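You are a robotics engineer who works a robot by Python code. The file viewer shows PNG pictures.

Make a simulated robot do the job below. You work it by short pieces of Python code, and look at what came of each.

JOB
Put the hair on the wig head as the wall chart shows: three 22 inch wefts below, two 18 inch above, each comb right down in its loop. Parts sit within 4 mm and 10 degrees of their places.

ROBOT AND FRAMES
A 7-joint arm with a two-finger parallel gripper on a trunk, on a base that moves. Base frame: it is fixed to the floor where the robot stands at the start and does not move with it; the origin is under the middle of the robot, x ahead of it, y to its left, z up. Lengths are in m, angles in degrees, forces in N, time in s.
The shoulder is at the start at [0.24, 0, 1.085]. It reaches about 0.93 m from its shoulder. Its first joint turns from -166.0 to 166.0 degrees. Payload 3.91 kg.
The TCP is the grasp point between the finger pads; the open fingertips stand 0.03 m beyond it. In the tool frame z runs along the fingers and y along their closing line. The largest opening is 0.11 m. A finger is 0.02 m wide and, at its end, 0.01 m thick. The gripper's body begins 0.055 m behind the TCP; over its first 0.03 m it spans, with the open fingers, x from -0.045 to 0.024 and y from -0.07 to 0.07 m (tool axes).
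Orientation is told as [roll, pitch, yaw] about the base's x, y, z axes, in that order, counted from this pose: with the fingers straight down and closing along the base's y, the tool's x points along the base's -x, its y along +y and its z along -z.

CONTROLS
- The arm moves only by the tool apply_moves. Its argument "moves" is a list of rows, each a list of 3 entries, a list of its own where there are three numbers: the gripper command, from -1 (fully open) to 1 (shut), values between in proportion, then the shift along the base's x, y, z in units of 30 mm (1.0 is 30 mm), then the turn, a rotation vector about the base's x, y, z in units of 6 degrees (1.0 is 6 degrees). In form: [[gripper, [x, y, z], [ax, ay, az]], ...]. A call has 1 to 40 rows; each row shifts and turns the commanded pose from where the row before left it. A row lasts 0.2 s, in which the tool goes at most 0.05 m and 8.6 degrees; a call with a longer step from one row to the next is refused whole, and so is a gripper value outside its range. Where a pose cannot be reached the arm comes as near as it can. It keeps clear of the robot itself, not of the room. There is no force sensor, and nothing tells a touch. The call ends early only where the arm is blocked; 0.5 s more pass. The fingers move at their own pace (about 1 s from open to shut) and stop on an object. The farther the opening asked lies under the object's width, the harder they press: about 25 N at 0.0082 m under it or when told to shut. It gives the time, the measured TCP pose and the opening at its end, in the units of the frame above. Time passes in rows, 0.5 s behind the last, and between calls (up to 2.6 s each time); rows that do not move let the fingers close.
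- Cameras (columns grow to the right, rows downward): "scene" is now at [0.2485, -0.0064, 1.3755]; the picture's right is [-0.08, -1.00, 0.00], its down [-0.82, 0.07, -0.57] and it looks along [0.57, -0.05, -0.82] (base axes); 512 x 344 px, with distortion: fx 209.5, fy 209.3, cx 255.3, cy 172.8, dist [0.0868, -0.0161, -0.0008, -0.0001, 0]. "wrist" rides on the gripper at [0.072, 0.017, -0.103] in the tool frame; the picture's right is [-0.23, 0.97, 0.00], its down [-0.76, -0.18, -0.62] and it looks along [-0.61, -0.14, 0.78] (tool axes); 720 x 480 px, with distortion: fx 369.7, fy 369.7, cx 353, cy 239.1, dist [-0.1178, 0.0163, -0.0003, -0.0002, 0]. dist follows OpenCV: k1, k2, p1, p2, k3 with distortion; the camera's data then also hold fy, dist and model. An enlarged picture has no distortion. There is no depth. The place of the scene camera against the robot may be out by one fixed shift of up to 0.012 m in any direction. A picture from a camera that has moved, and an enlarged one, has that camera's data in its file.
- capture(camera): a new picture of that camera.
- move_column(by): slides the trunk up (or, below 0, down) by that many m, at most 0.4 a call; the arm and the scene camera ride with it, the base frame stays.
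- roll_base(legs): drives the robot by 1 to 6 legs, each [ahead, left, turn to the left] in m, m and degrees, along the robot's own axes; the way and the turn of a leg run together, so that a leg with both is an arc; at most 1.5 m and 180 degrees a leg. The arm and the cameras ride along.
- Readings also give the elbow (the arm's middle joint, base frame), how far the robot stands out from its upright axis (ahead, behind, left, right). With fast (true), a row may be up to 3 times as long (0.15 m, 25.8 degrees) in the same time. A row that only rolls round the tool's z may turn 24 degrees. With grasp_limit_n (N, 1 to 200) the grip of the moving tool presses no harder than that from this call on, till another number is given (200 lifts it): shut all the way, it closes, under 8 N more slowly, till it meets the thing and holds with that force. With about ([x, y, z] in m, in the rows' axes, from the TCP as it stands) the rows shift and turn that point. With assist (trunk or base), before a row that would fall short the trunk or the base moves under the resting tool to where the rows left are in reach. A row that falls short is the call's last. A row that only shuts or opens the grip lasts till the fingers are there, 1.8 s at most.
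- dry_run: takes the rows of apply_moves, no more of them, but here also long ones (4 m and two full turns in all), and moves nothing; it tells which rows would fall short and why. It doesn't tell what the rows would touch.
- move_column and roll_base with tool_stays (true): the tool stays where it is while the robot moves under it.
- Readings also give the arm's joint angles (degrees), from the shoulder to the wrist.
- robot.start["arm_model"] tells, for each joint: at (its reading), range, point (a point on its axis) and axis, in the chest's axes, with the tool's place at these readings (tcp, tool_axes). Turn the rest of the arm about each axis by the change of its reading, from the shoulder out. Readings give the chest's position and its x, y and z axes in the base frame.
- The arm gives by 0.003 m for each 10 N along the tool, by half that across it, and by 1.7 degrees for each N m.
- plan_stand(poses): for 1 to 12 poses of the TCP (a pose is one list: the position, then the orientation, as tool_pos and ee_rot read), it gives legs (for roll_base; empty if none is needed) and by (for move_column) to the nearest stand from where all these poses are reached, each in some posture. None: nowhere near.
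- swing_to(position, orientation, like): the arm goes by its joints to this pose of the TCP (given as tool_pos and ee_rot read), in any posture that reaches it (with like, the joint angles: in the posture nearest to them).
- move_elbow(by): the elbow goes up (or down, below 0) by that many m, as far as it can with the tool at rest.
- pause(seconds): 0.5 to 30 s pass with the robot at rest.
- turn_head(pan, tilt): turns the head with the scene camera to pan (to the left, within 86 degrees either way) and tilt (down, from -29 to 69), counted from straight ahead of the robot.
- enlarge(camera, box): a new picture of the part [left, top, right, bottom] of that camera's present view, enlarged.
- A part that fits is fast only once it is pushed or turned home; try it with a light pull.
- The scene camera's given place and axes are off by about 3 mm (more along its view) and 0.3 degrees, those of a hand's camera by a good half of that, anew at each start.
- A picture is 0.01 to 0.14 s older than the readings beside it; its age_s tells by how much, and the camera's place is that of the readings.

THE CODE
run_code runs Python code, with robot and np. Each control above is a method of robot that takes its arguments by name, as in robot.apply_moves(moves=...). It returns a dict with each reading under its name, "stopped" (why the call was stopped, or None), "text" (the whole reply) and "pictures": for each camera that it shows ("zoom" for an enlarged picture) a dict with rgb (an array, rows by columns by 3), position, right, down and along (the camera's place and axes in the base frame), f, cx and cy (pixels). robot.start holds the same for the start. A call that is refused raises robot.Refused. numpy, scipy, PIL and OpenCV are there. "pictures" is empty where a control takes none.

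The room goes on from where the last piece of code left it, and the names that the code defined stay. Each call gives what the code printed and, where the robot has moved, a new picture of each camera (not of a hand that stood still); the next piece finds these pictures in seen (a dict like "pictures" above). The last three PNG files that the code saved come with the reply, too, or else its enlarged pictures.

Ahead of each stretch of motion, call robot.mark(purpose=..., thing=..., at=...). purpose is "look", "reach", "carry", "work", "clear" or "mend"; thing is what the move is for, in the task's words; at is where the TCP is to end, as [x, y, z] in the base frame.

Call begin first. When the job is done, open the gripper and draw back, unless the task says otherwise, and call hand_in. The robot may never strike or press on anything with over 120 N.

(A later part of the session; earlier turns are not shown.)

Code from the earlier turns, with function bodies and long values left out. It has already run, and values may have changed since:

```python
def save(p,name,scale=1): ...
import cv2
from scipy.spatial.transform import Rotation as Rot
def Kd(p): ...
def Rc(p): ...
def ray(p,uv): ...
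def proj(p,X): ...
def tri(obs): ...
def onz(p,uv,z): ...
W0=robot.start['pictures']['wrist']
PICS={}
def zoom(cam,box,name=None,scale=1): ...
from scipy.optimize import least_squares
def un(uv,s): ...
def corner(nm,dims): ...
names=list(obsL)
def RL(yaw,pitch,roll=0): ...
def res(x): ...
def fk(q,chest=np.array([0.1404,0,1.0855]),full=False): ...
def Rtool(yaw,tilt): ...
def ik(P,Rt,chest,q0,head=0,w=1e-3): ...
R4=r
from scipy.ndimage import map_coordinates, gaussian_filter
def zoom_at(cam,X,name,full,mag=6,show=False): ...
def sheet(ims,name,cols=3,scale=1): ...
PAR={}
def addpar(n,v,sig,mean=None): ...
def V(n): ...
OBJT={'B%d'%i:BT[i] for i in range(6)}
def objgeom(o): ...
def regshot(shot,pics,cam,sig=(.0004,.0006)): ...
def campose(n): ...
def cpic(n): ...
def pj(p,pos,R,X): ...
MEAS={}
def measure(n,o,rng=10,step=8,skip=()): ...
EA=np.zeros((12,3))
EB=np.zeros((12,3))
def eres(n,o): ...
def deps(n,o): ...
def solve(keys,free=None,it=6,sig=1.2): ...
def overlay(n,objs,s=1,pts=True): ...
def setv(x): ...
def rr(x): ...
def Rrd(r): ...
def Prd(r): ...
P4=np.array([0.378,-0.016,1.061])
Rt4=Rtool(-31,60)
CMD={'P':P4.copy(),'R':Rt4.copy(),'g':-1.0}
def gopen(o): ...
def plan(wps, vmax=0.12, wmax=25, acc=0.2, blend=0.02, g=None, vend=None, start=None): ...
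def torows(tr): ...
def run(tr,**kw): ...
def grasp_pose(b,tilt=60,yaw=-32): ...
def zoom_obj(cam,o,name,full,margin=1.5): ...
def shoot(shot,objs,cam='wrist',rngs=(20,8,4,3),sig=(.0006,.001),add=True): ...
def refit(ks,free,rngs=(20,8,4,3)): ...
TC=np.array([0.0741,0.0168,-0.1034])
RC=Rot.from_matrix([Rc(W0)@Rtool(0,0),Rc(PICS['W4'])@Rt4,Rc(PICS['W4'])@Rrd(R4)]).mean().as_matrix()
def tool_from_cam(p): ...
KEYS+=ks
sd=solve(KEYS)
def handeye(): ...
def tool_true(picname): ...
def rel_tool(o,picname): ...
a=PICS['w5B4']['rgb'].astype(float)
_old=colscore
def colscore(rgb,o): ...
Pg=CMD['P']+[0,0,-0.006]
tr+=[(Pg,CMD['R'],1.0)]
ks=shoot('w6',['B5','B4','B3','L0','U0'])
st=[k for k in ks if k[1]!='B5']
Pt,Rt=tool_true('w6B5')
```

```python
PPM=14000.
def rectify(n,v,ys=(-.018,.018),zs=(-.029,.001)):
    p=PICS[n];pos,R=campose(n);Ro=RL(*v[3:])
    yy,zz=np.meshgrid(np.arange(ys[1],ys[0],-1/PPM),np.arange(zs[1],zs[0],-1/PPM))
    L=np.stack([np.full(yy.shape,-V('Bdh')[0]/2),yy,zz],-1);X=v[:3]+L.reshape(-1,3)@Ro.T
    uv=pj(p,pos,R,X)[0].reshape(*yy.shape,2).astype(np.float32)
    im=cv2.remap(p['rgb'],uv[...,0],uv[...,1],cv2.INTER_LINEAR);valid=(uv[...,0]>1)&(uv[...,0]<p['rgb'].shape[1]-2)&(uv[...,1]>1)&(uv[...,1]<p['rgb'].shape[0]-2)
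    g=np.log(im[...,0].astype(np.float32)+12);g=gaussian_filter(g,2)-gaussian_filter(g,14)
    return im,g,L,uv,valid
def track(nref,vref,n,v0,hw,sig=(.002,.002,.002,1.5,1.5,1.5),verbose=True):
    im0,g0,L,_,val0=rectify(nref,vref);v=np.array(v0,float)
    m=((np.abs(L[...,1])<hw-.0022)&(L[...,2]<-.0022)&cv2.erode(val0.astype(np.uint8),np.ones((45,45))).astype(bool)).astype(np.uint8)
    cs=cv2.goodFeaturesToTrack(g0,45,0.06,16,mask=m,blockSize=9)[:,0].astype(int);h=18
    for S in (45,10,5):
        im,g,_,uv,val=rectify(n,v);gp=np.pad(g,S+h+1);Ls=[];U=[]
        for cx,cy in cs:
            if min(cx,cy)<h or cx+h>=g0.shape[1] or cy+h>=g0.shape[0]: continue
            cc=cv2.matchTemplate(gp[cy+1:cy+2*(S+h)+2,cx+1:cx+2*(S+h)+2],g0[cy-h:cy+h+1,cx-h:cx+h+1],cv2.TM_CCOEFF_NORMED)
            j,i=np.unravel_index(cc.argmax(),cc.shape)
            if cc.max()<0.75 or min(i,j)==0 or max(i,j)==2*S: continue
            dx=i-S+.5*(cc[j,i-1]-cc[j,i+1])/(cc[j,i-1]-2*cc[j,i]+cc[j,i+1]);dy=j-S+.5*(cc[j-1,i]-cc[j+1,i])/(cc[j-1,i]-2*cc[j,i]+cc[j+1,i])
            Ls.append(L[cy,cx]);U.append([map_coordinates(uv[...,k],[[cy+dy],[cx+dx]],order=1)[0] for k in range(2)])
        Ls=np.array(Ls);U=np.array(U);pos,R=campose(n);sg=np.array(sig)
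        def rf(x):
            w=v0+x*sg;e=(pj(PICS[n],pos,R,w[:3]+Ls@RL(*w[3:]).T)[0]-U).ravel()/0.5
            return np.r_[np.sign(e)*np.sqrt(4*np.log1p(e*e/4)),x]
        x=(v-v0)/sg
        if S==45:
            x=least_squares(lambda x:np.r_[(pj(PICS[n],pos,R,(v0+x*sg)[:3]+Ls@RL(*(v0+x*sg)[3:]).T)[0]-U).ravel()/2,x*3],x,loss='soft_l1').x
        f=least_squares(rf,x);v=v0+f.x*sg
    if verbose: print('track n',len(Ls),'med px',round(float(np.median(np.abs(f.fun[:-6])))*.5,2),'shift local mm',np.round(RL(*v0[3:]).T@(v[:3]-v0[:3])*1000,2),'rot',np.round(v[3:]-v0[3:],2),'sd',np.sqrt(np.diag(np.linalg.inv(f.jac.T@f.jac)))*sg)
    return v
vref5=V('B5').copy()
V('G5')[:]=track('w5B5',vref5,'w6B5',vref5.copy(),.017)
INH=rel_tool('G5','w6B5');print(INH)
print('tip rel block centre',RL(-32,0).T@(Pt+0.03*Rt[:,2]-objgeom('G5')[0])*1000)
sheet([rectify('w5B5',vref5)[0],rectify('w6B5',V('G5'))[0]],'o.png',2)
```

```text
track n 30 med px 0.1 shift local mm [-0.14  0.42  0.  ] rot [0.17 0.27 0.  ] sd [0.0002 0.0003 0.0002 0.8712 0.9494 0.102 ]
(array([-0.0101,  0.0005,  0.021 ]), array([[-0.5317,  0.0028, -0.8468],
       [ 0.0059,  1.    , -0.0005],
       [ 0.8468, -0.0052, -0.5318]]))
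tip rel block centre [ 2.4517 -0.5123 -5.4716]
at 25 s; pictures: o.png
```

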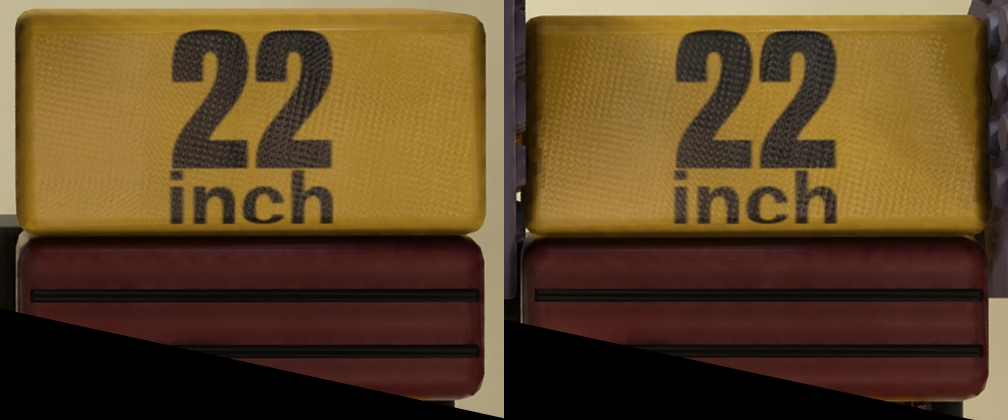

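```python
HC=np.array([np.mean([V(n)[0]+.0928*np.cos(np.radians(a)) for n,a in zip(names,[-74,-53,-32,-11,10])]),np.mean([V(n)[1]+.0928*np.sin(np.radians(a)) for n,a in zip(names,[-74,-53,-32,-11,10])])])
YAW=dict(zip(names,[-74,-53,-32,-11,10]))
OFF={'P':np.array([-.00077,.0008,.00017]),'R':Rot.from_rotvec(np.radians([.11,.13,-.15])).as_matrix()}
COMBX=0.0065
def block_pose(n,back=0.,up=0.,side=0.):
    Rl=RL(YAW[n],0);return V(n)[:3]+Rl@[-COMBX-back,side,V('Bdh')[1]+up],Rl
def cmd_for(Pb,Rb):
    Rt=Rb@INH[1].T;Pt=Pb-Rt@INH[0];return Pt-OFF['P'],OFF['R'].T@Rt
def pred_block():
    Rt=OFF['R']@CMD['R'];Pt=CMD['P']+OFF['P'];return Pt+Rt@INH[0],Rt@INH[1]
Pa=CMD['P']+[0,0,.034];Ra=CMD['R']
Pb_=Pa+RL(-32,0)@[-.04,0,0]
Pe,Re=cmd_for(*block_pose('L0',back=.03,up=.028))
tr=plan([(Pa,Ra),(Pb_,Ra),(Pe,Re)],vmax=0.07,wmax=25,blend=[.008,.03])
print(robot.dry_run(moves=torows(tr))['text'],len(tr))
robot.mark(purpose="carry", thing="22 inch weft", at=Pe.tolist())
r=run(tr)
```

```text
every row is in reach 23
rows 23 t 30.1 stopped None pos err mm [-0.6  1.2  0.3] rot err [0.01 0.02 0.27] open 0.0331
  q [-43.4, 90.9, 82.5, 100.1, -113.5, -42.4, 25.2] elbow [0.1676, 0.3229, 1.0931] chest [-0.2194, 0.1006, 1.0839]
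at 30 s; pictures: scene, wrist
```

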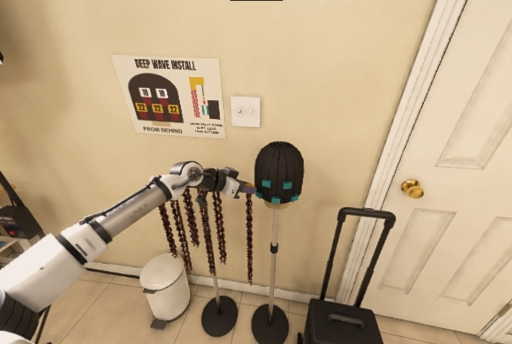

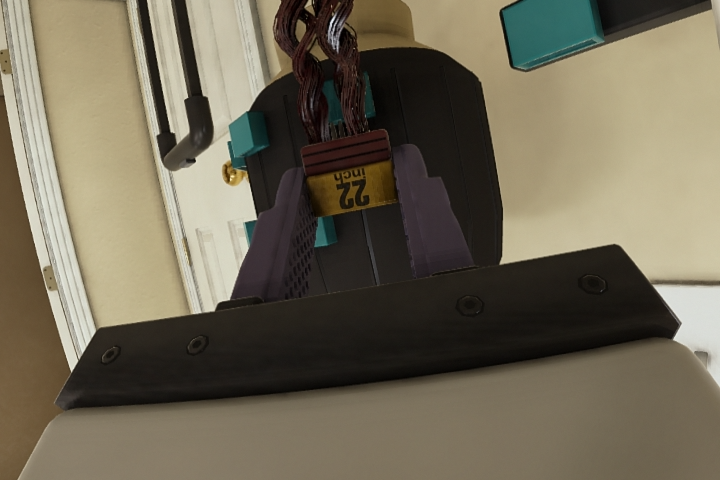

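```python
def setpose(o,Pb,Rb): V(o)[:3]=Pb;V(o)[3:]=Rot.from_matrix(Rb).as_euler('ZYX',degrees=True)
setpose('G5',*pred_block())
ks=shoot('w7',['G5','L0','L1','H5'],sig=(.001,.002))
full=PICS['w7'];u,v=proj(full,V('G5')[:3]+[0,0,-.03])[0]
zoom('wrist',[u-90,v-70,u+90,v+50],'w7c');regshot('w7',['w7c'],'wrist')
st=[k for k in ks if k[1] in('L0','L1')]
# seed the shot from the commanded pose
def seed_shot(shot,pic):
    t,Rct=handeye();Rt=OFF['R']@CMD['R'];Pt=CMD['P']+OFF['P'];pos=Pt+Rt@t;R=Rct@Rt.T;p=PICS[pic];R0=Rc(p)
    V('shot_'+shot)[:]=np.r_[R0@(pos-p['position']),Rot.from_matrix(R@R0.T).as_rotvec()]-V('cam_wrist')
seed_shot('w7','w7G5');print('seed',V('shot_w7'))
refit(st,['shot_w7'],rngs=(14,8,4,3));print(V('shot_w7'))
Pt,Rt=tool_true('w7G5');print('true tool - cmd',(Pt-CMD['P'])*1000,np.degrees(Rot.from_matrix(Rt@CMD['R'].T).as_rotvec()))
setpose('G5',Pt+Rt@INH[0],Rt@INH[1])
V('G5')[:]=track('w5B5',vref5,'w7G5',V('G5').copy(),.017)
print('block rel loop',RL(-74,0).T@(V('G5')[:3]-V('L0')[:3])*1000,V('G5')[3:])
sfull=robot.capture(camera='scene')['pictures']['scene'];zoom_at('scene',V('L0')[:3]+[0,0,.02],'s7',sfull);regshot('s7',['s7'],'scene',(.001,.001))
refit([('s7',n) for n in names if n!='L2'],['shot_s7'],rngs=(5,3))
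sheet([overlay('w7c',['G5','L0']),overlay('w7L0',['L0']),overlay('w7L1',['L1']),PICS['w7H5']],'o.png',2)
sheet([cv2.resize(PICS['s7']['rgb'],None,fx=3,fy=3,interpolation=cv2.INTER_CUBIC)[200:800,300:1100],overlay('s7',['G5']+names,3,False)[200:800,300:1100]],'o2.png',2)
```

```text
seed [ 0.001  -0.0009 -0.0017 -0.0022  0.0067  0.0001]
[('w7L0', 26, 0.29), ('w7L1', 62, 0.26)]
[ 0.0013 -0.0006 -0.0024 -0.0017  0.002  -0.0009]
true tool - cmd [-0.0164  1.7309  0.5811] [0.0341 0.0938 0.1151]
track n 30 med px 0.1 shift local mm [-0.25  0.17 -0.1 ] rot [ 0.95  0.16 -0.02] sd [0.0001 0.0003 0.0002 0.8183 0.8833 0.1069]
block rel loop [-37.4359   1.2528  43.9928] [-72.7897   0.082   -0.0106]
[('s7', 18, 0.28), ('s7', 22, 0.2), ('s7', 24, 0.14), ('s7', 24, 0.09)]
at 30 s; pictures: w7c.png, o.png, o2.png
```

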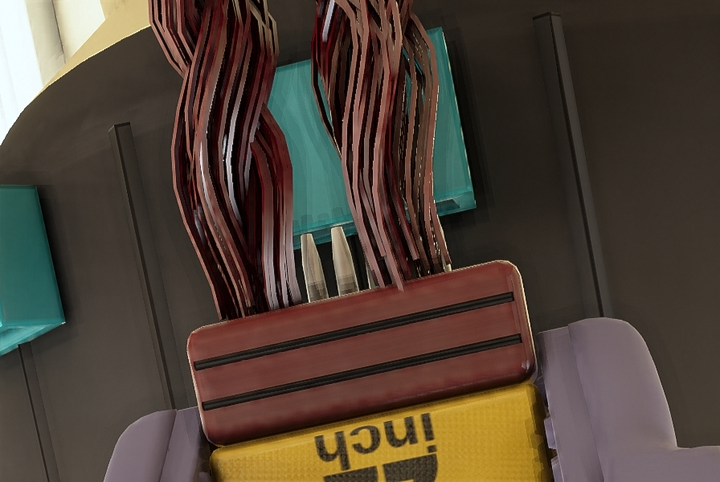

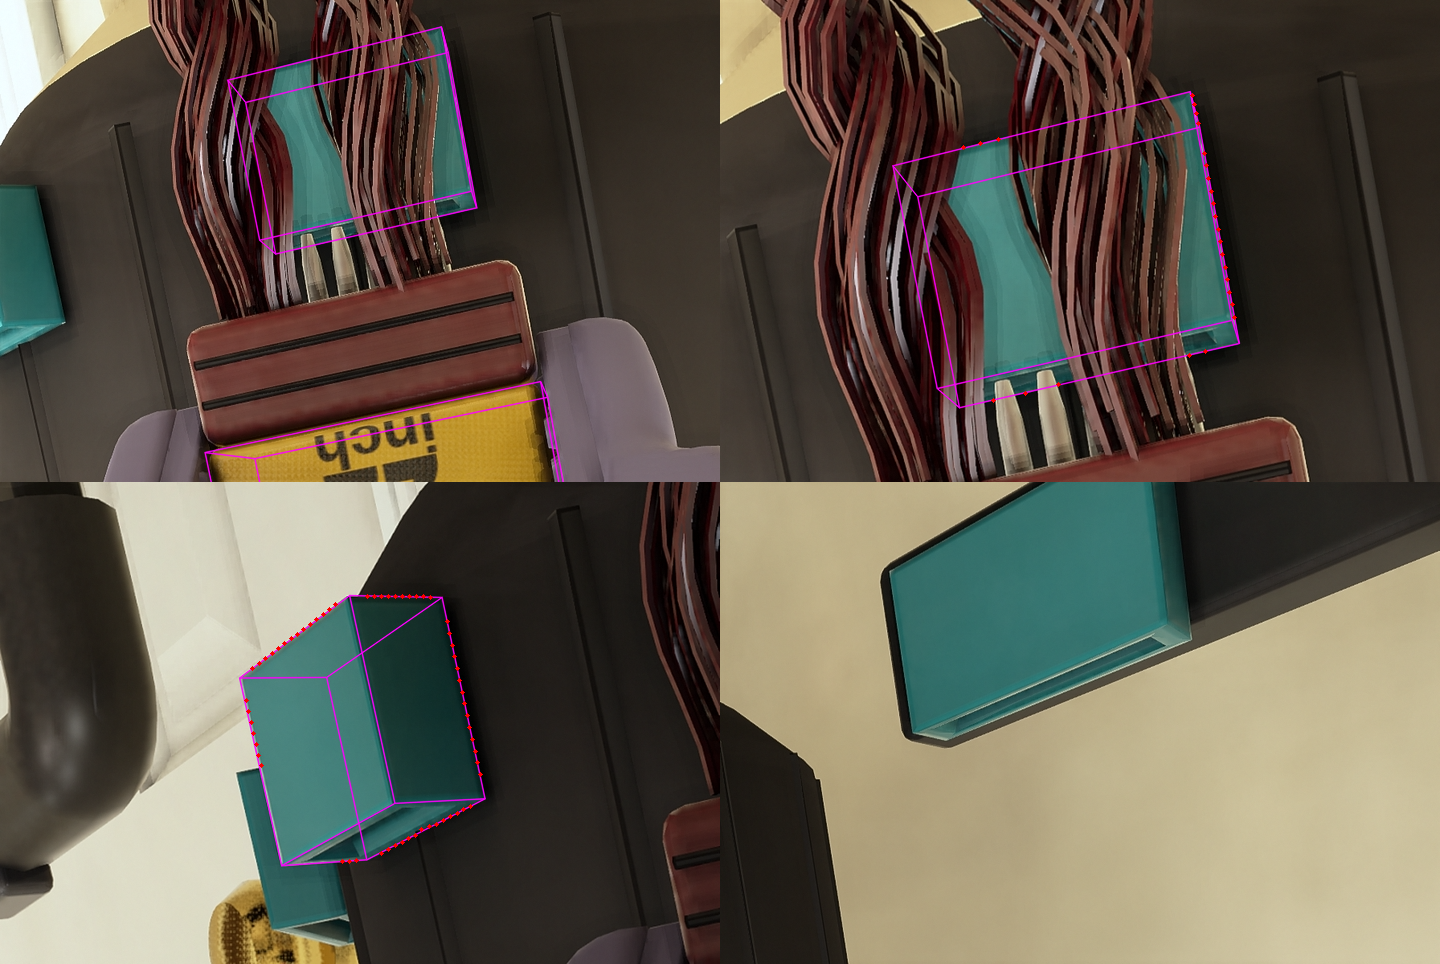

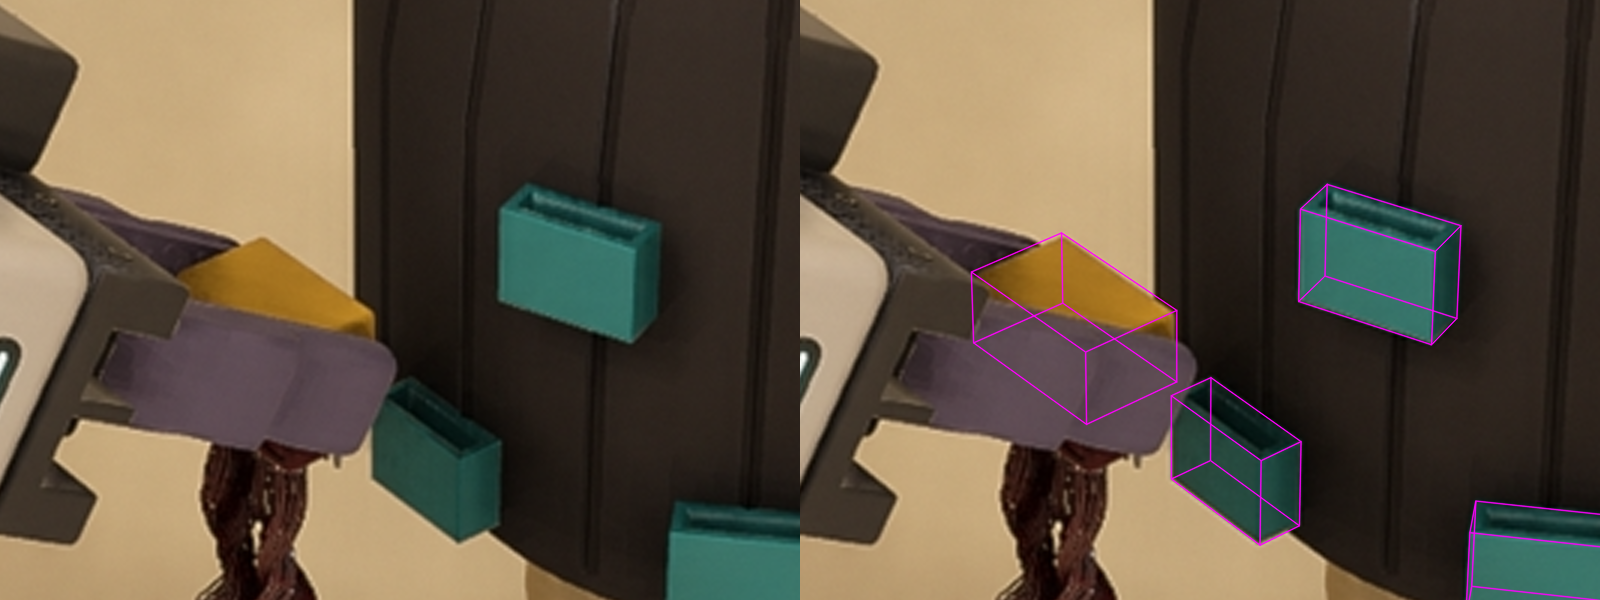

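```python
def inblock(n,uv,o,axis,val):
    oo,vv=ray(cpic(n),uv);v=V(o);Ro=RL(*v[3:]);oo=Ro.T@(oo-v[:3]);vv=Ro.T@vv;return (oo+vv*(val-oo[axis])/vv[axis])*1000
for uv in [(306,234),(337,227)]: print(inblock('w7c',uv,'G5',0,.0065))
zt=inblock('w7c',(306,234),'G5',0,.0065)[2]/1000
print(inblock('s7',un((337+300,466+200),3),'G5',2,zt))
refit([('w7H5','H5')],['H5']);print('H5',V('H5'),'rel block',RL(-32,0).T@(V('H5')[:3]-vref5[:3])*1000)
print('slot centre at mid-depth in block frame',RL(*vref5[3:]).T@(V('H5')[:3]-[0,0,.011]-vref5[:3])*1000)
# slot size from the top view
for uv in [(434,488),(571,514),(573,486),(436,460)]: print(inblock('s2a',un(uv,2),'L1',2,-0.002))
save(cv2.resize(overlay('s2a',[],1)[190:310,180:320],None,fx=7,fy=7,interpolation=cv2.INTER_CUBIC),'o.png')
```

```text
[  6.5     -5.384  -37.6695]
[  6.5     -1.9116 -37.6392]
[  7.5772  -8.9048 -37.6695]
[('w7H5', 52, 0.23)]
H5 [  0.5144  -0.1061   0.9906 -32.0091  -0.002    0.0038] rel block [  8.313   -0.1712 -15.806 ]
slot centre at mid-depth in block frame [  7.278   -0.1932 -27.1052]
[-1.6032 11.1462 -2.    ]
[ -1.2813 -11.0415  -2.    ]
[  3.7275 -11.4508  -2.    ]
[ 3.4428 10.9244 -2.    ]
at 30 s; pictures: o.png
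```

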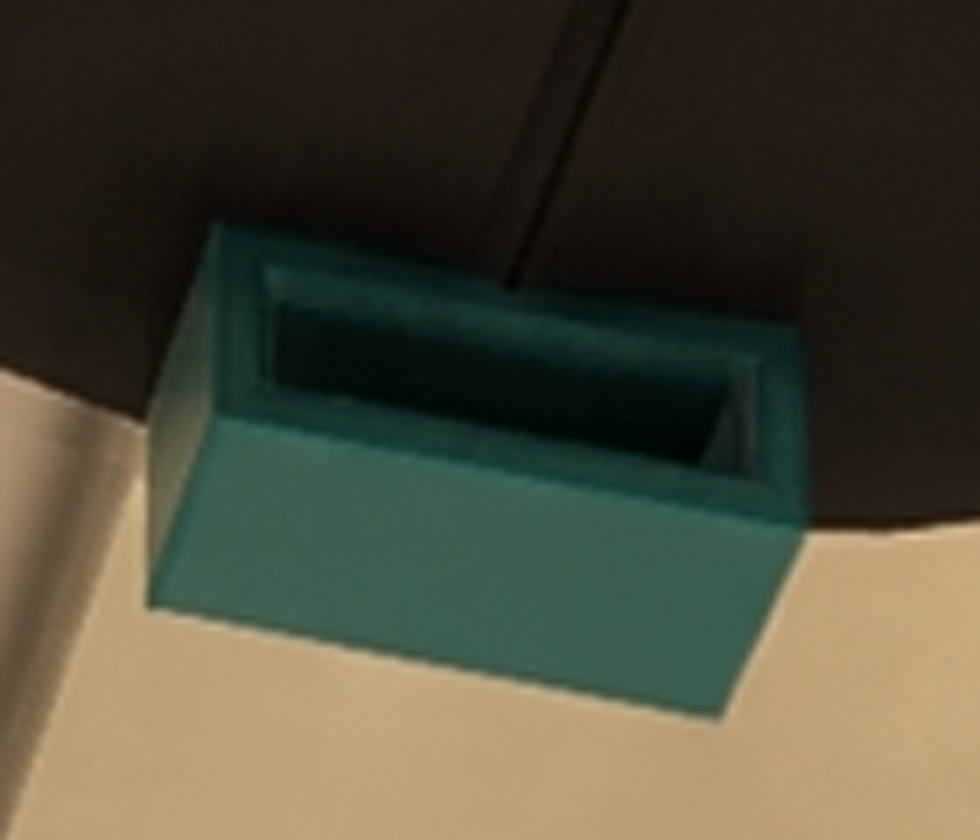

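```python
COMBX=0.0071
def update_off(pic):
    Pt,Rt=tool_true(pic);OFF['P']=Pt-CMD['P'];OFF['R']=Rt@CMD['R'].T
    print('true tool - cmd',np.round(OFF['P']*1000,2),np.round(np.degrees(Rot.from_matrix(OFF['R']).as_rotvec()),2))
def comb_rel(o,n):
    v=V(o);X=v[:3]+RL(*v[3:])@[COMBX,0,-.0376];return np.round(RL(YAW[n],0).T@(X-V(n)[:3])*1000,2)
update_off('w7G5');setpose('G5',*pred_block())
V('G5')[:]=track('w5B5',vref5,'w7G5',V('G5').copy(),.017,sig=(.002,.002,.002,.3,.7,1))
INH=rel_tool('G5','w7G5');print(comb_rel('G5','L0'))
w1=cmd_for(*block_pose('L0',back=.012,up=.025));w2=cmd_for(*block_pose('L0',back=0,up=.0245))
robot.mark(purpose="carry", thing="22 inch weft", at=w2[0].tolist())
r=run(plan([w1,w2],vmax=0.04))
def check(shot,G,ref,vref,n,others,hw,scene=True,rngs=(14,8,4,3)):
    setpose(G,*pred_block())
    ks=shoot(shot,[G,n]+others,sig=(.001,.002));seed_shot(shot,shot+G)
    sp=PAR['shot_'+shot];sp[1][:]=sp[0];sp[2][:]=[.0007]*3+[.0015]*3
    st=[k for k in ks if k[1]!=G];refit(st,['shot_'+shot],rngs=rngs)
    update_off(shot+G);setpose(G,*pred_block())
    V(G)[:]=track(ref,vref,shot+G,V(G).copy(),hw,sig=(.002,.002,.002,.3,.7,1))
    print('comb tip rel loop mouth',comb_rel(G,n),'angles',np.round(V(G)[3:]-[YAW[n],0,0],2),'gap mm',round((V(G)[2]-V('Bdh')[1]-V(n)[2])*1000,2))
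    u,v=proj(PICS[shot],V(G)[:3]+[0,0,-.025])[0];zoom('wrist',[max(u-100,0),max(v-67,0),max(u-100,0)+200,max(v-67,0)+134],shot+'c');regshot(shot,[shot+'c'],'wrist')
    ims=[overlay(shot+'c',[G,n])]+[overlay(k[0],[k[1]]) for k in st[1:3]]
    if scene:
        sf=robot.capture(camera='scene')['pictures']['scene'];s='s'+shot;zoom_at('scene',V(n)[:3]+[0,0,.015],s,sf);regshot(s,[s],'scene',(.001,.001))
        refit([(s,m) for m in names],['shot_'+s],rngs=(5,3));c=proj(cpic(s),V(n)[:3]+[0,0,.015])[0]*3;a,b=int(max(c[0]-360,0)),int(max(c[1]-241,0))
        ims.append(overlay(s,[G,n],3,False)[b:b+482,a:a+720])
    sheet(ims,'o.png',2)
    return st
st=check('w8','G5','w5B5',vref5,'L0',['L1','H5'],.017)
```

```text
true tool - cmd [-0.02  1.73  0.58] [0.03 0.09 0.12]
track n 30 med px 0.11 shift local mm [-0.15  0.   -0.08] rot [ 0.1   0.05 -0.05] sd [0.0001 0.0002 0.0001 0.2887 0.6037 0.0904]
[-30.21   1.11   6.41]
rows 7 t 32.0 stopped None pos err mm [-1.1 -0.   0.4] rot err [0.07 0.07 0.24] open 0.0331
  q [-38.9, 90.7, 83.5, 97.2, -112.0, -41.3, 24.2] elbow [0.1831, 0.2977, 1.0976] chest [-0.2202, 0.1009, 1.0878]
[('w8L0', 25, 0.18), ('w8L1', 60, 0.24)]
true tool - cmd [0.32 1.76 0.74] [0.04 0.07 0.09]
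track n 30 med px 0.1 shift local mm [ 0.03  0.03 -0.03] rot [0.08 0.06 0.04] sd [0.0001 0.0002 0.0001 0.2886 0.602  0.09  ]
comb tip rel loop mouth [0.06 0.39 2.67] angles [0.06 0.05 0.06] gap mm 24.63
[('sw8', 10, 0.44), ('sw8', 22, 0.22), ('sw8', 24, 0.15), ('sw8', 24, 0.11), ('sw8', 20, 0.25)]
at 32 s; pictures: scene, wrist, w8c.png, o.png
```

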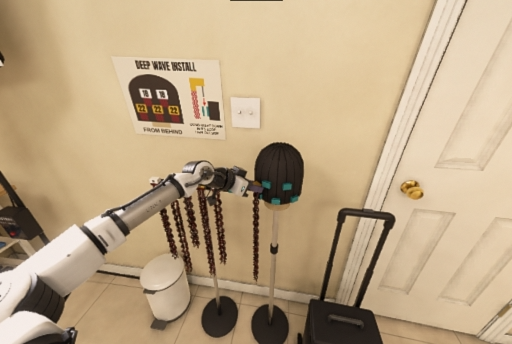

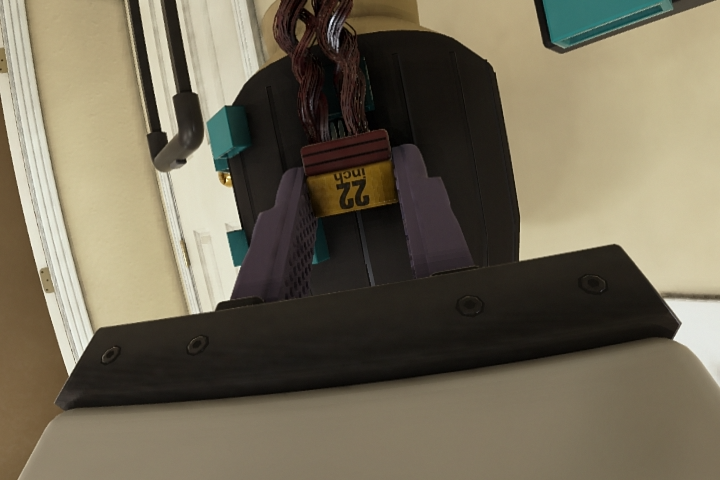

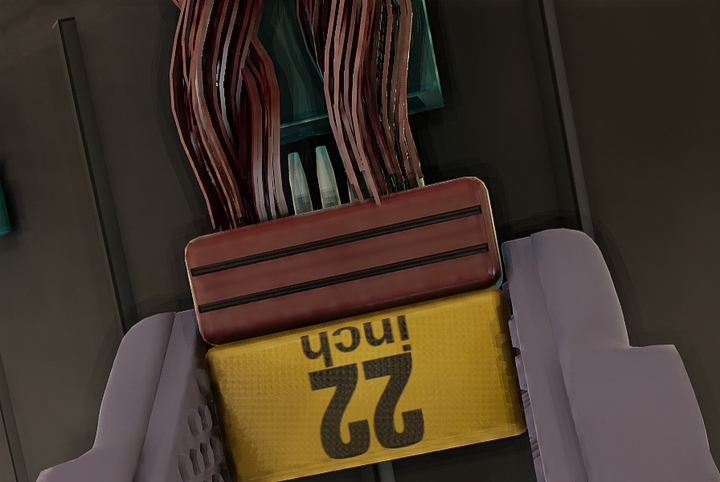

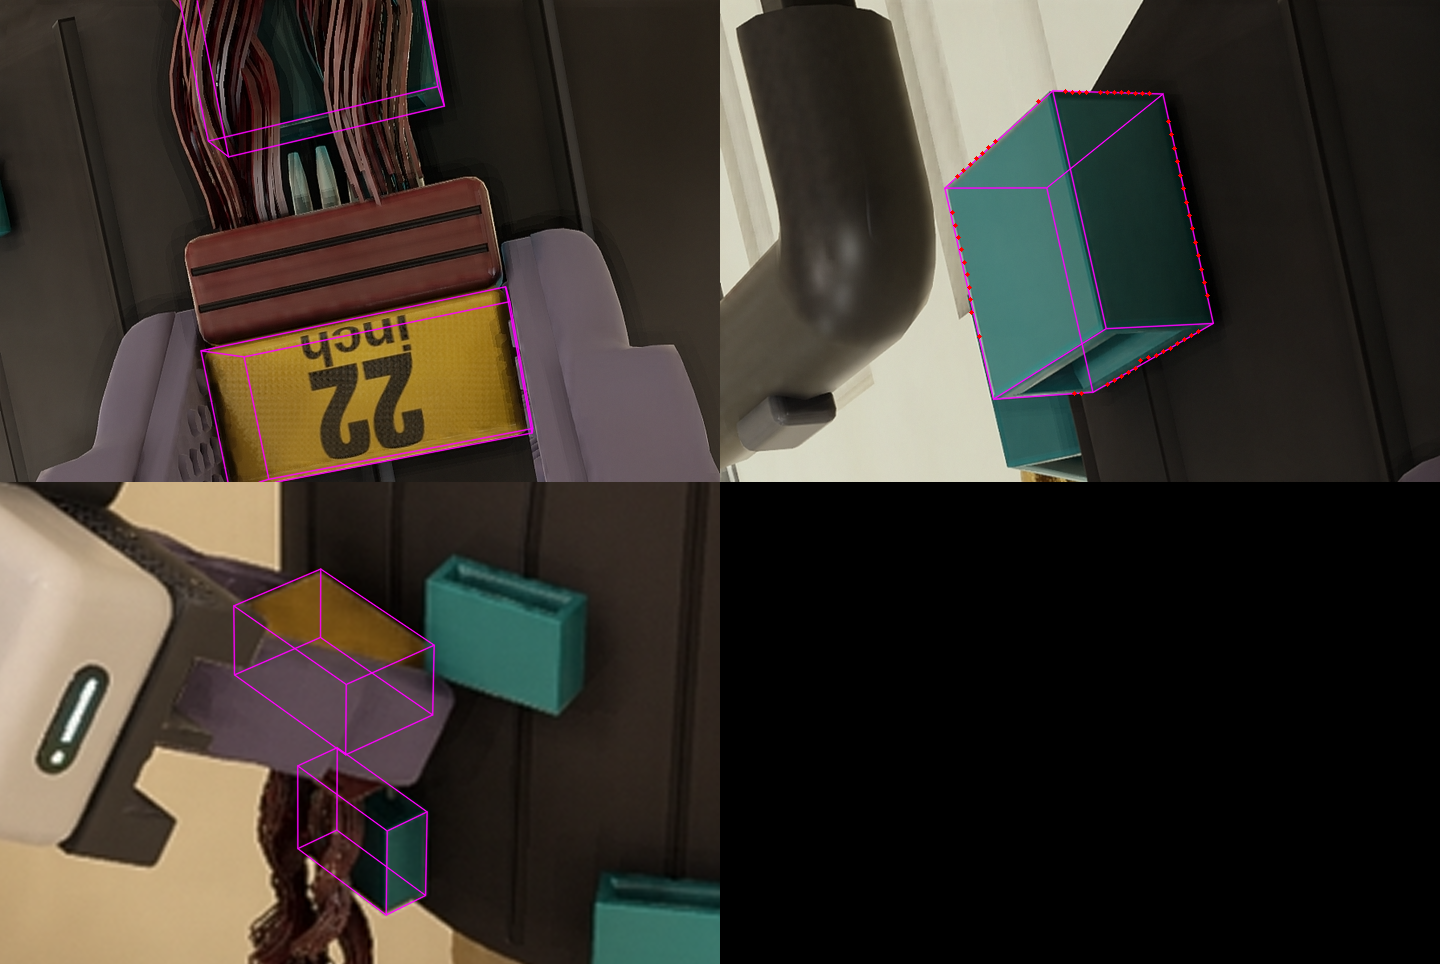

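```python
INH=rel_tool('G5','w8G5')
w1=cmd_for(*block_pose('L0',up=.021));w2=cmd_for(*block_pose('L0',up=-.0007))
robot.mark(purpose="work", thing="22 inch weft", at=w2[0].tolist())
r=run(plan([w1,w2],vmax=0.025))
st=check('w9','G5','w5B5',vref5,'L0',['L1','U0','U1'],.017)
```

```text
rows 9 t 33.9 stopped None pos err mm [-0.1  0.8  0.7] rot err [0.03 0.05 0.21] open 0.0331
  q [-39.1, 88.3, 85.0, 97.7, -110.0, -40.1, 24.9] elbow [0.1809, 0.3006, 1.0793] chest [-0.2201, 0.101, 1.0875]
[('w9L0', 7, 0.28), ('w9L1', 61, 0.26), ('w9U0', 14, 0.35), ('w9U1', 0, None)]
true tool - cmd [0.07 1.9  1.7 ] [ 0.   -0.07  0.17]
track n 30 med px 0.08 shift local mm [ 0.11 -0.01 -0.01] rot [ 0.03  0.05 -0.01] sd [0.0001 0.0002 0.0001 0.2882 0.6003 0.0891]
comb tip rel loop mouth [ -0.08  -0.07 -21.68] angles [ 0.11 -0.03  0.12] gap mm 0.27
[('sw9', 2, 1.68), ('sw9', 22, 0.18), ('sw9', 23, 0.12), ('sw9', 24, 0.14), ('sw9', 20, 0.25)]
at 34 s; pictures: scene, wrist, w9c.png, o.png
```

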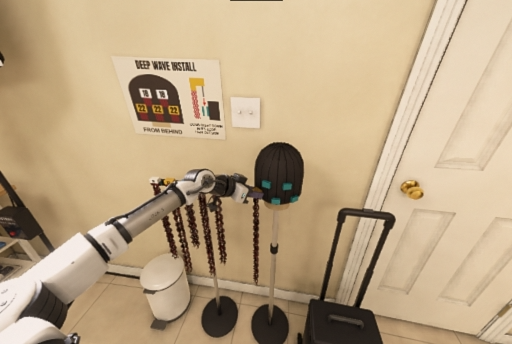

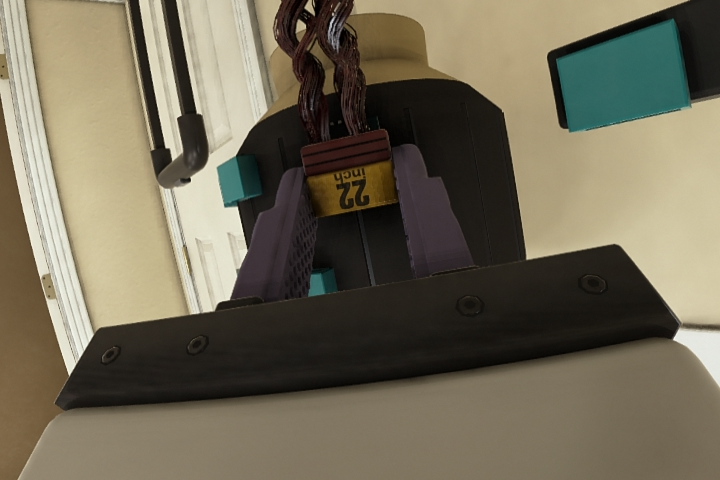

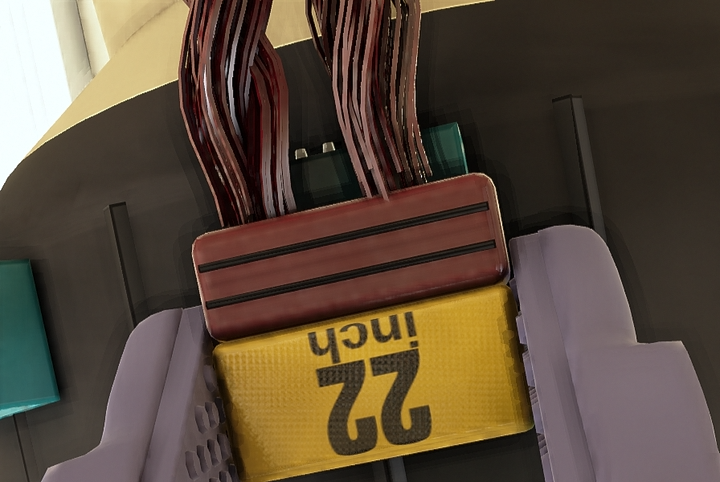

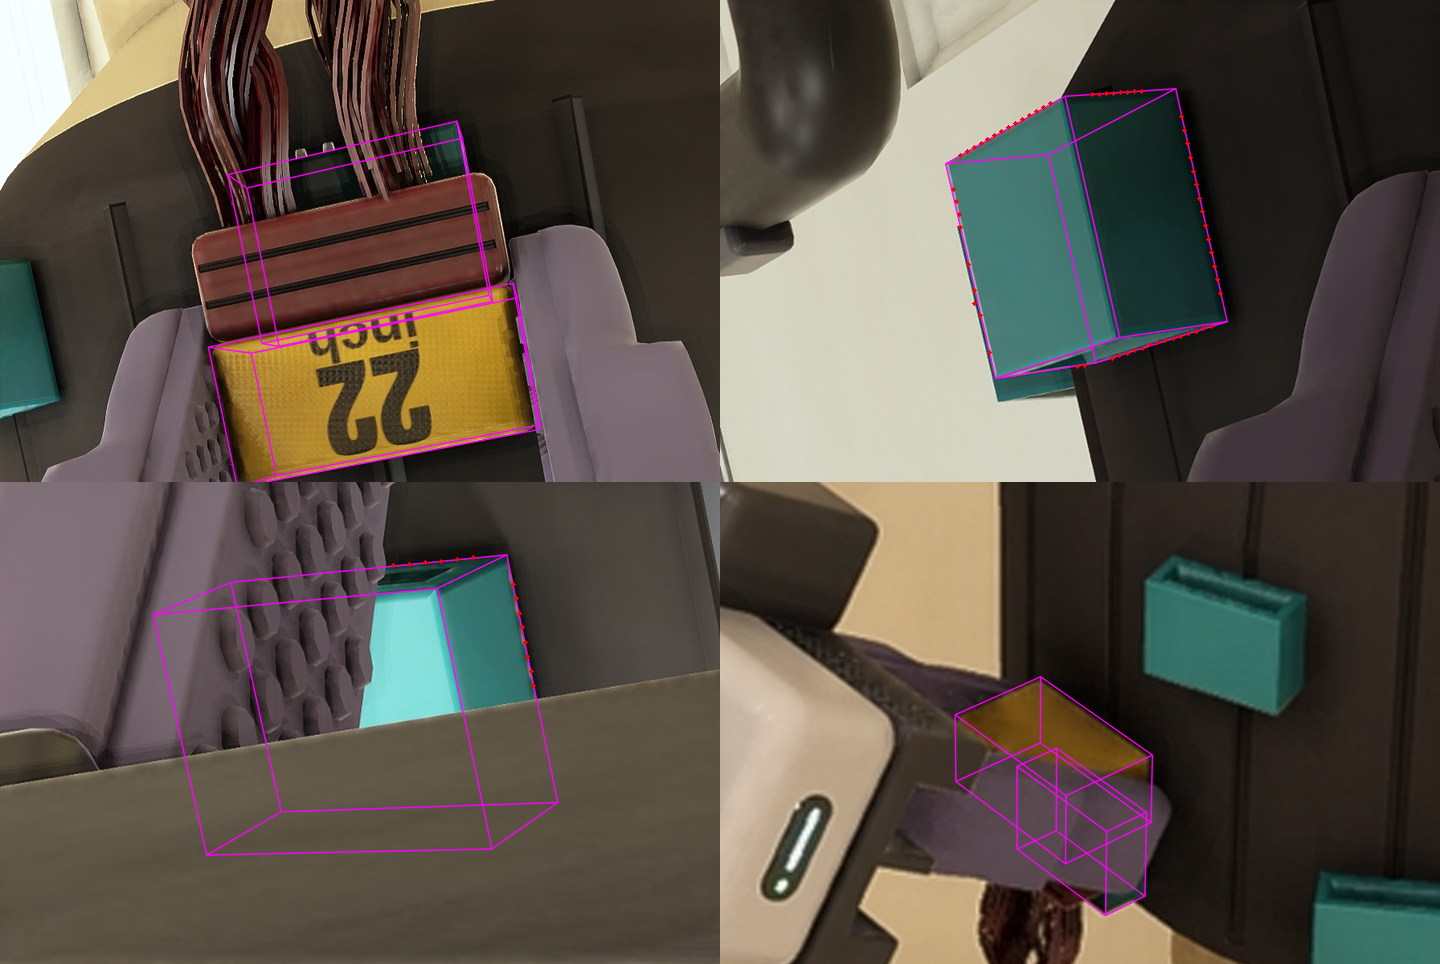

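```python
Pseat=CMD['P'].copy();OFFfree=None
P1=Pseat+[0,0,.0022]
robot.mark(purpose="work", thing="22 inch weft", at=P1.tolist())
r=run(plan([(P1,CMD['R'])],vmax=0.02))
st=check('w10','G5','w5B5',vref5,'L0',['L1','U0'],.017,scene=False)
```

```text
rows 2 t 34.9 stopped None pos err mm [-0.9  0.1 -0.7] rot err [0.04 0.   0.29] open 0.0331
  q [-39.1, 88.4, 84.9, 97.7, -110.0, -40.3, 24.7] elbow [0.1829, 0.2992, 1.0788] chest [-0.22, 0.101, 1.0874]
[('w10L0', 5, 0.08), ('w10L1', 30, 0.42), ('w10U0', 10, 0.06)]
true tool - cmd [0.06 2.1  1.38] [ 0.02 -0.05  0.18]
track n 30 med px 0.07 shift local mm [-0.02  0.    0.02] rot [0.05 0.08 0.02] sd [0.0001 0.0002 0.0001 0.2881 0.5995 0.089 ]
comb tip rel loop mouth [ -0.43  -0.01 -19.78] angles [0.13 0.03 0.13] gap mm 2.18
at 35 s; pictures: scene, wrist, w10c.png, o.png
```

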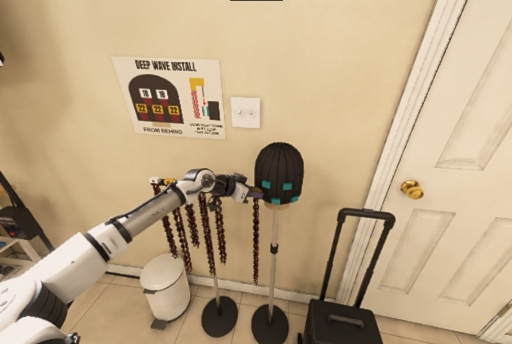

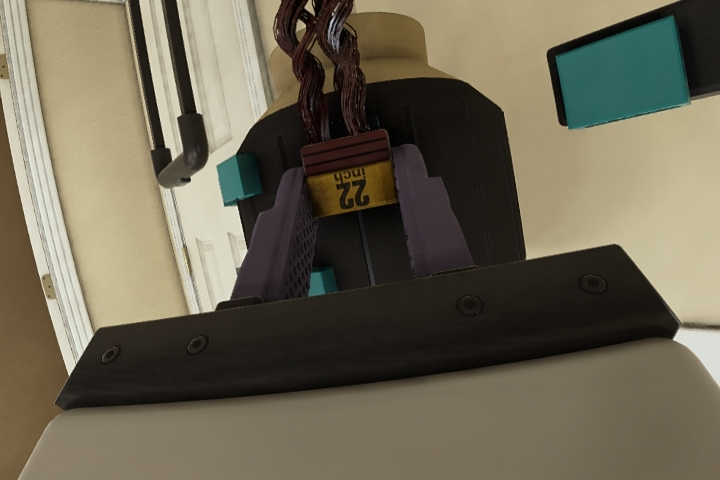

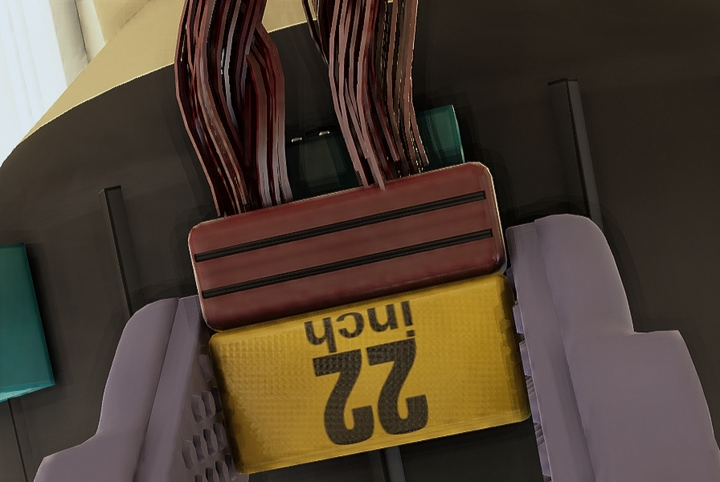

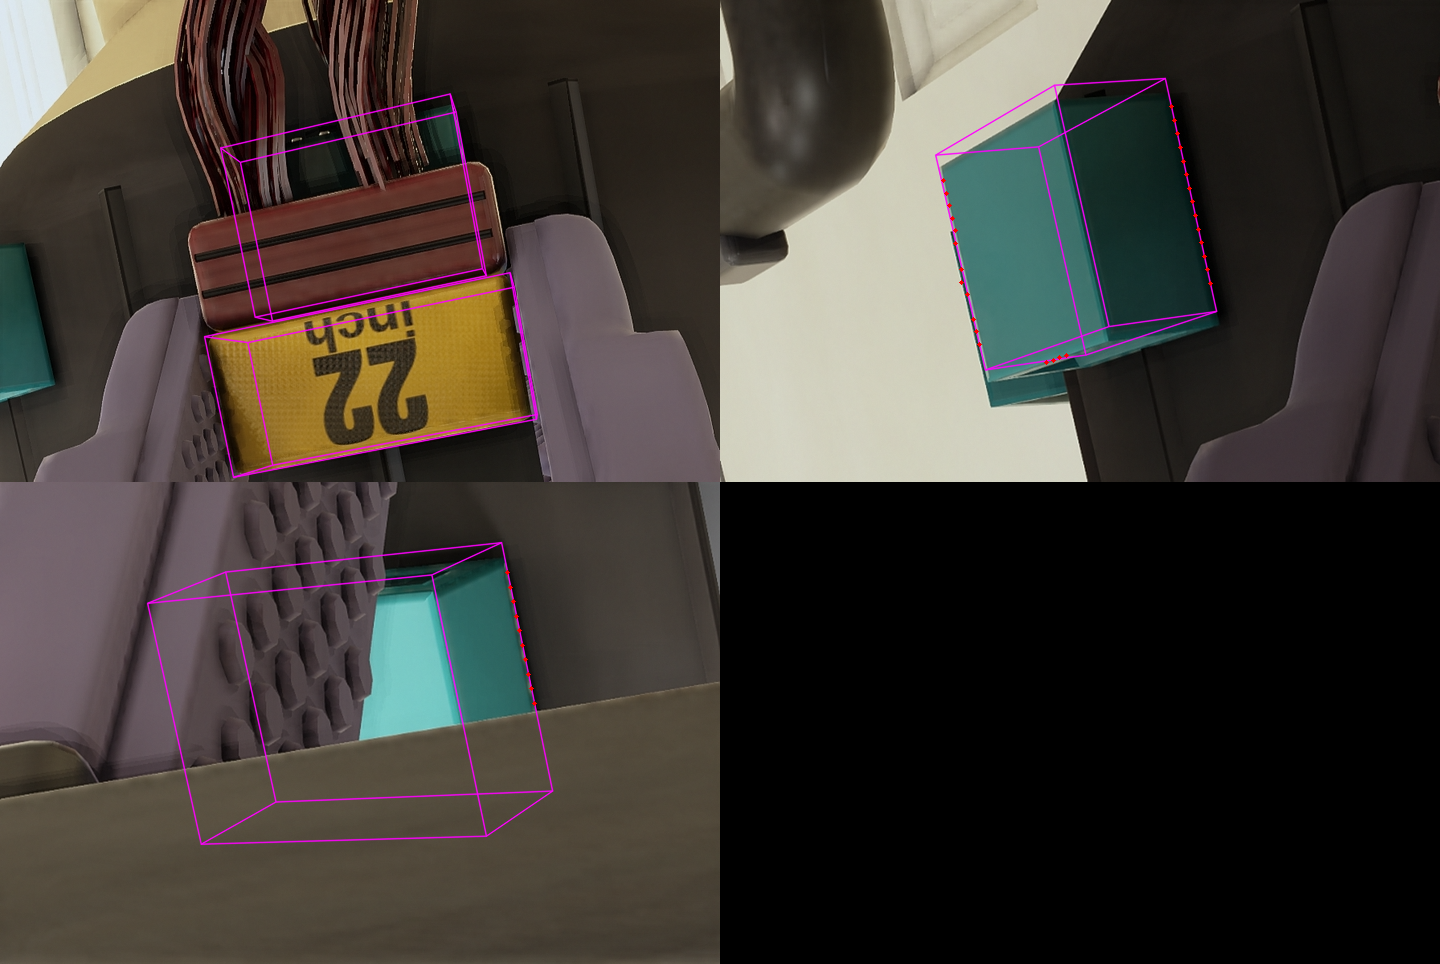

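```python
refit(st,['shot_w10'],rngs=(30,20,8,4,3));update_off('w10G5');setpose('G5',*pred_block());print('after pull',comb_rel('G5','L0'))
OFFfree={k:v.copy() for k,v in OFF.items()}
P1=Pseat+[0,0,-.0018]
robot.mark(purpose="work", thing="22 inch weft", at=P1.tolist())
r=run(plan([(P1,CMD['R'])],vmax=0.02))
OFF['P']=OFF['P']+[0,0,.0025]
st=check('w11','G5','w5B5',vref5,'L0',['L1','U0'],.017,scene=False,rngs=(35,20,8,4,3))
```

```text
[('w10L0', 7, 0.41), ('w10L1', 59, 0.23), ('w10U0', 15, 0.1)]
true tool - cmd [0.07 1.96 0.25] [ 0.05 -0.03  0.17]
after pull [ -0.25  -0.06 -20.94]
rows 2 t 35.7 stopped None pos err mm [ 0.9 -0.5  3.2] rot err [-0.07  0.03  0.31] open 0.0331
  q [-39.1, 89.5, 85.3, 97.6, -111.3, -39.5, 25.2] elbow [0.1804, 0.2998, 1.0814] chest [-0.2206, 0.1003, 1.0816]
[('w11L0', 6, 0.5), ('w11L1', 63, 0.22), ('w11U0', 13, 0.33)]
true tool - cmd [0.98 1.97 3.58] [-0.04 -0.14  0.26]
track n 30 med px 0.08 shift local mm [ 0.12 -0.   -0.02] rot [0.03 0.06 0.  ] sd [0.0001 0.0002 0.0001 0.2884 0.6015 0.0898]
comb tip rel loop mouth [  0.15   0.91 -21.56] angles [ 0.2  -0.08  0.19] gap mm 0.38
at 36 s; pictures: scene, wrist, w11c.png, o.png
```

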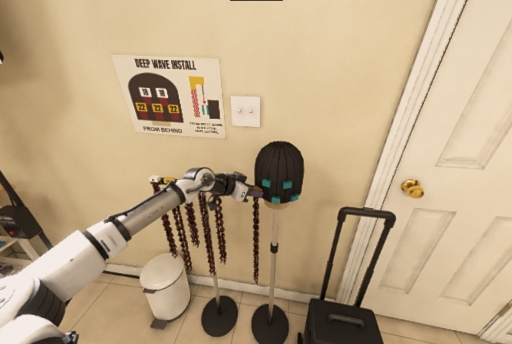

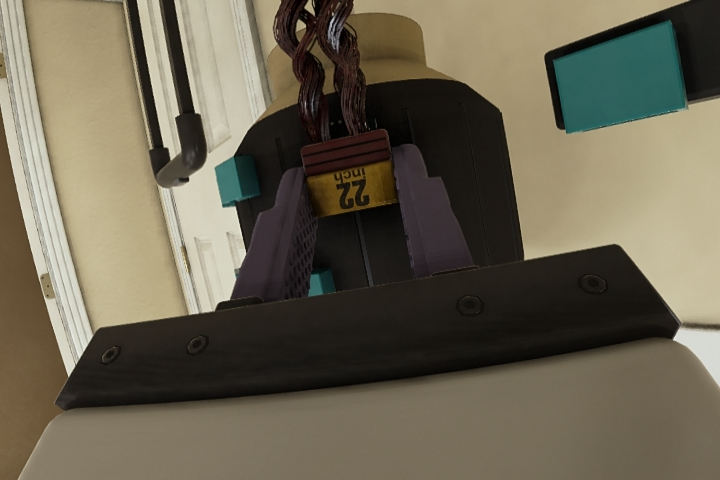

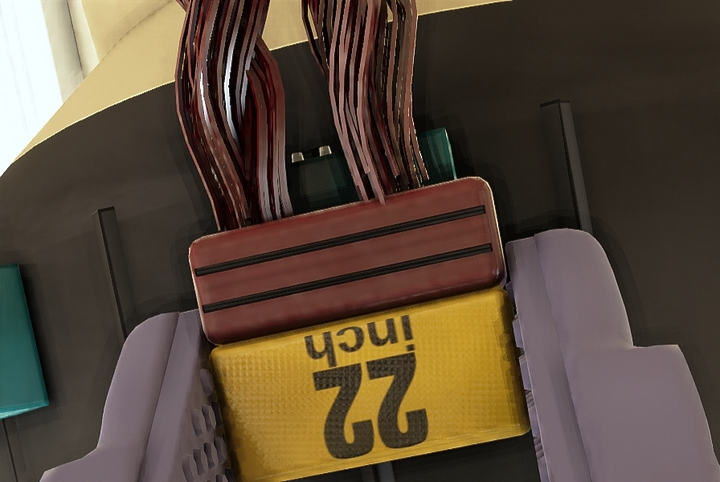

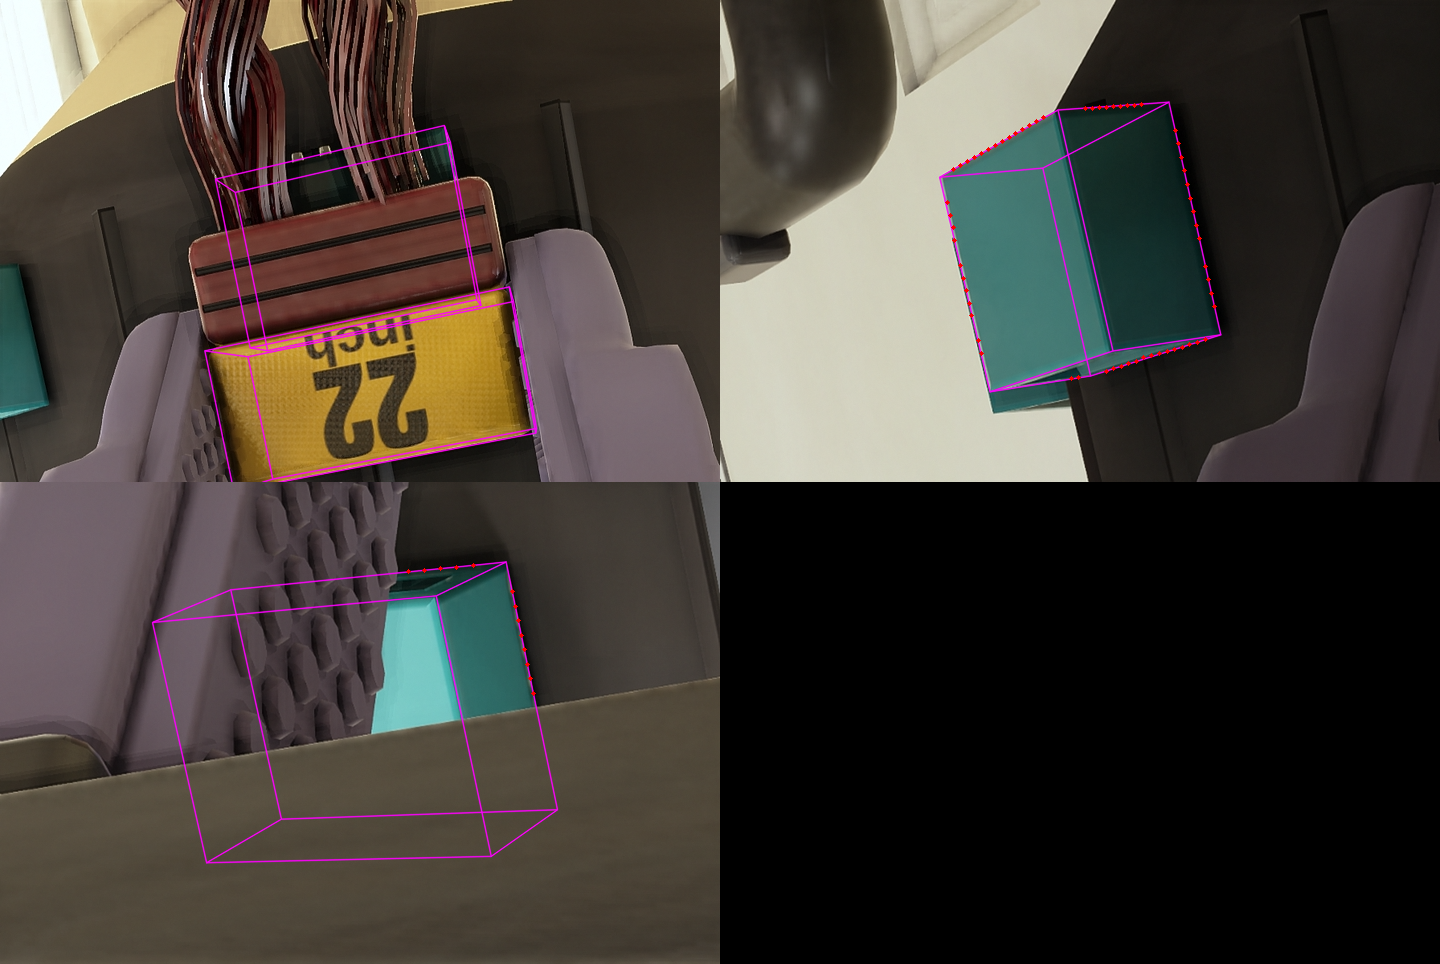

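```python
P1=Pseat+[0,0,.0022]
robot.mark(purpose="work", thing="22 inch weft", at=P1.tolist())
r=run(plan([(P1,CMD['R'])],vmax=0.02))
OFF={k:v.copy() for k,v in OFFfree.items()}
st=check('w12','G5','w5B5',vref5,'L0',['L1','U0'],.017,scene=False,rngs=(35,20,8,4,3))
```

```text
rows 2 t 36.1 stopped None pos err mm [ 0.8 -0.8 -0.5] rot err [0.11 0.13 0.23] open 0.0331
  q [-39.1, 89.7, 85.3, 97.5, -111.3, -39.8, 24.9] elbow [0.1804, 0.298, 1.0801] chest [-0.2203, 0.1001, 1.0818]
[('w12L0', 6, 0.33), ('w12L1', 67, 0.19), ('w12U0', 13, 0.08)]
true tool - cmd [ 0.85  1.93 -0.45] [ 0.07 -0.04  0.22]
track n 30 med px 0.08 shift local mm [ 0.08 -0.   -0.  ] rot [0.04 0.08 0.01] sd [0.0001 0.0002 0.0001 0.2882 0.6003 0.0894]
comb tip rel loop mouth [  0.     0.71 -21.67] angles [0.18 0.09 0.12] gap mm 0.3
at 36 s; pictures: scene, wrist, w12c.png, o.png
```

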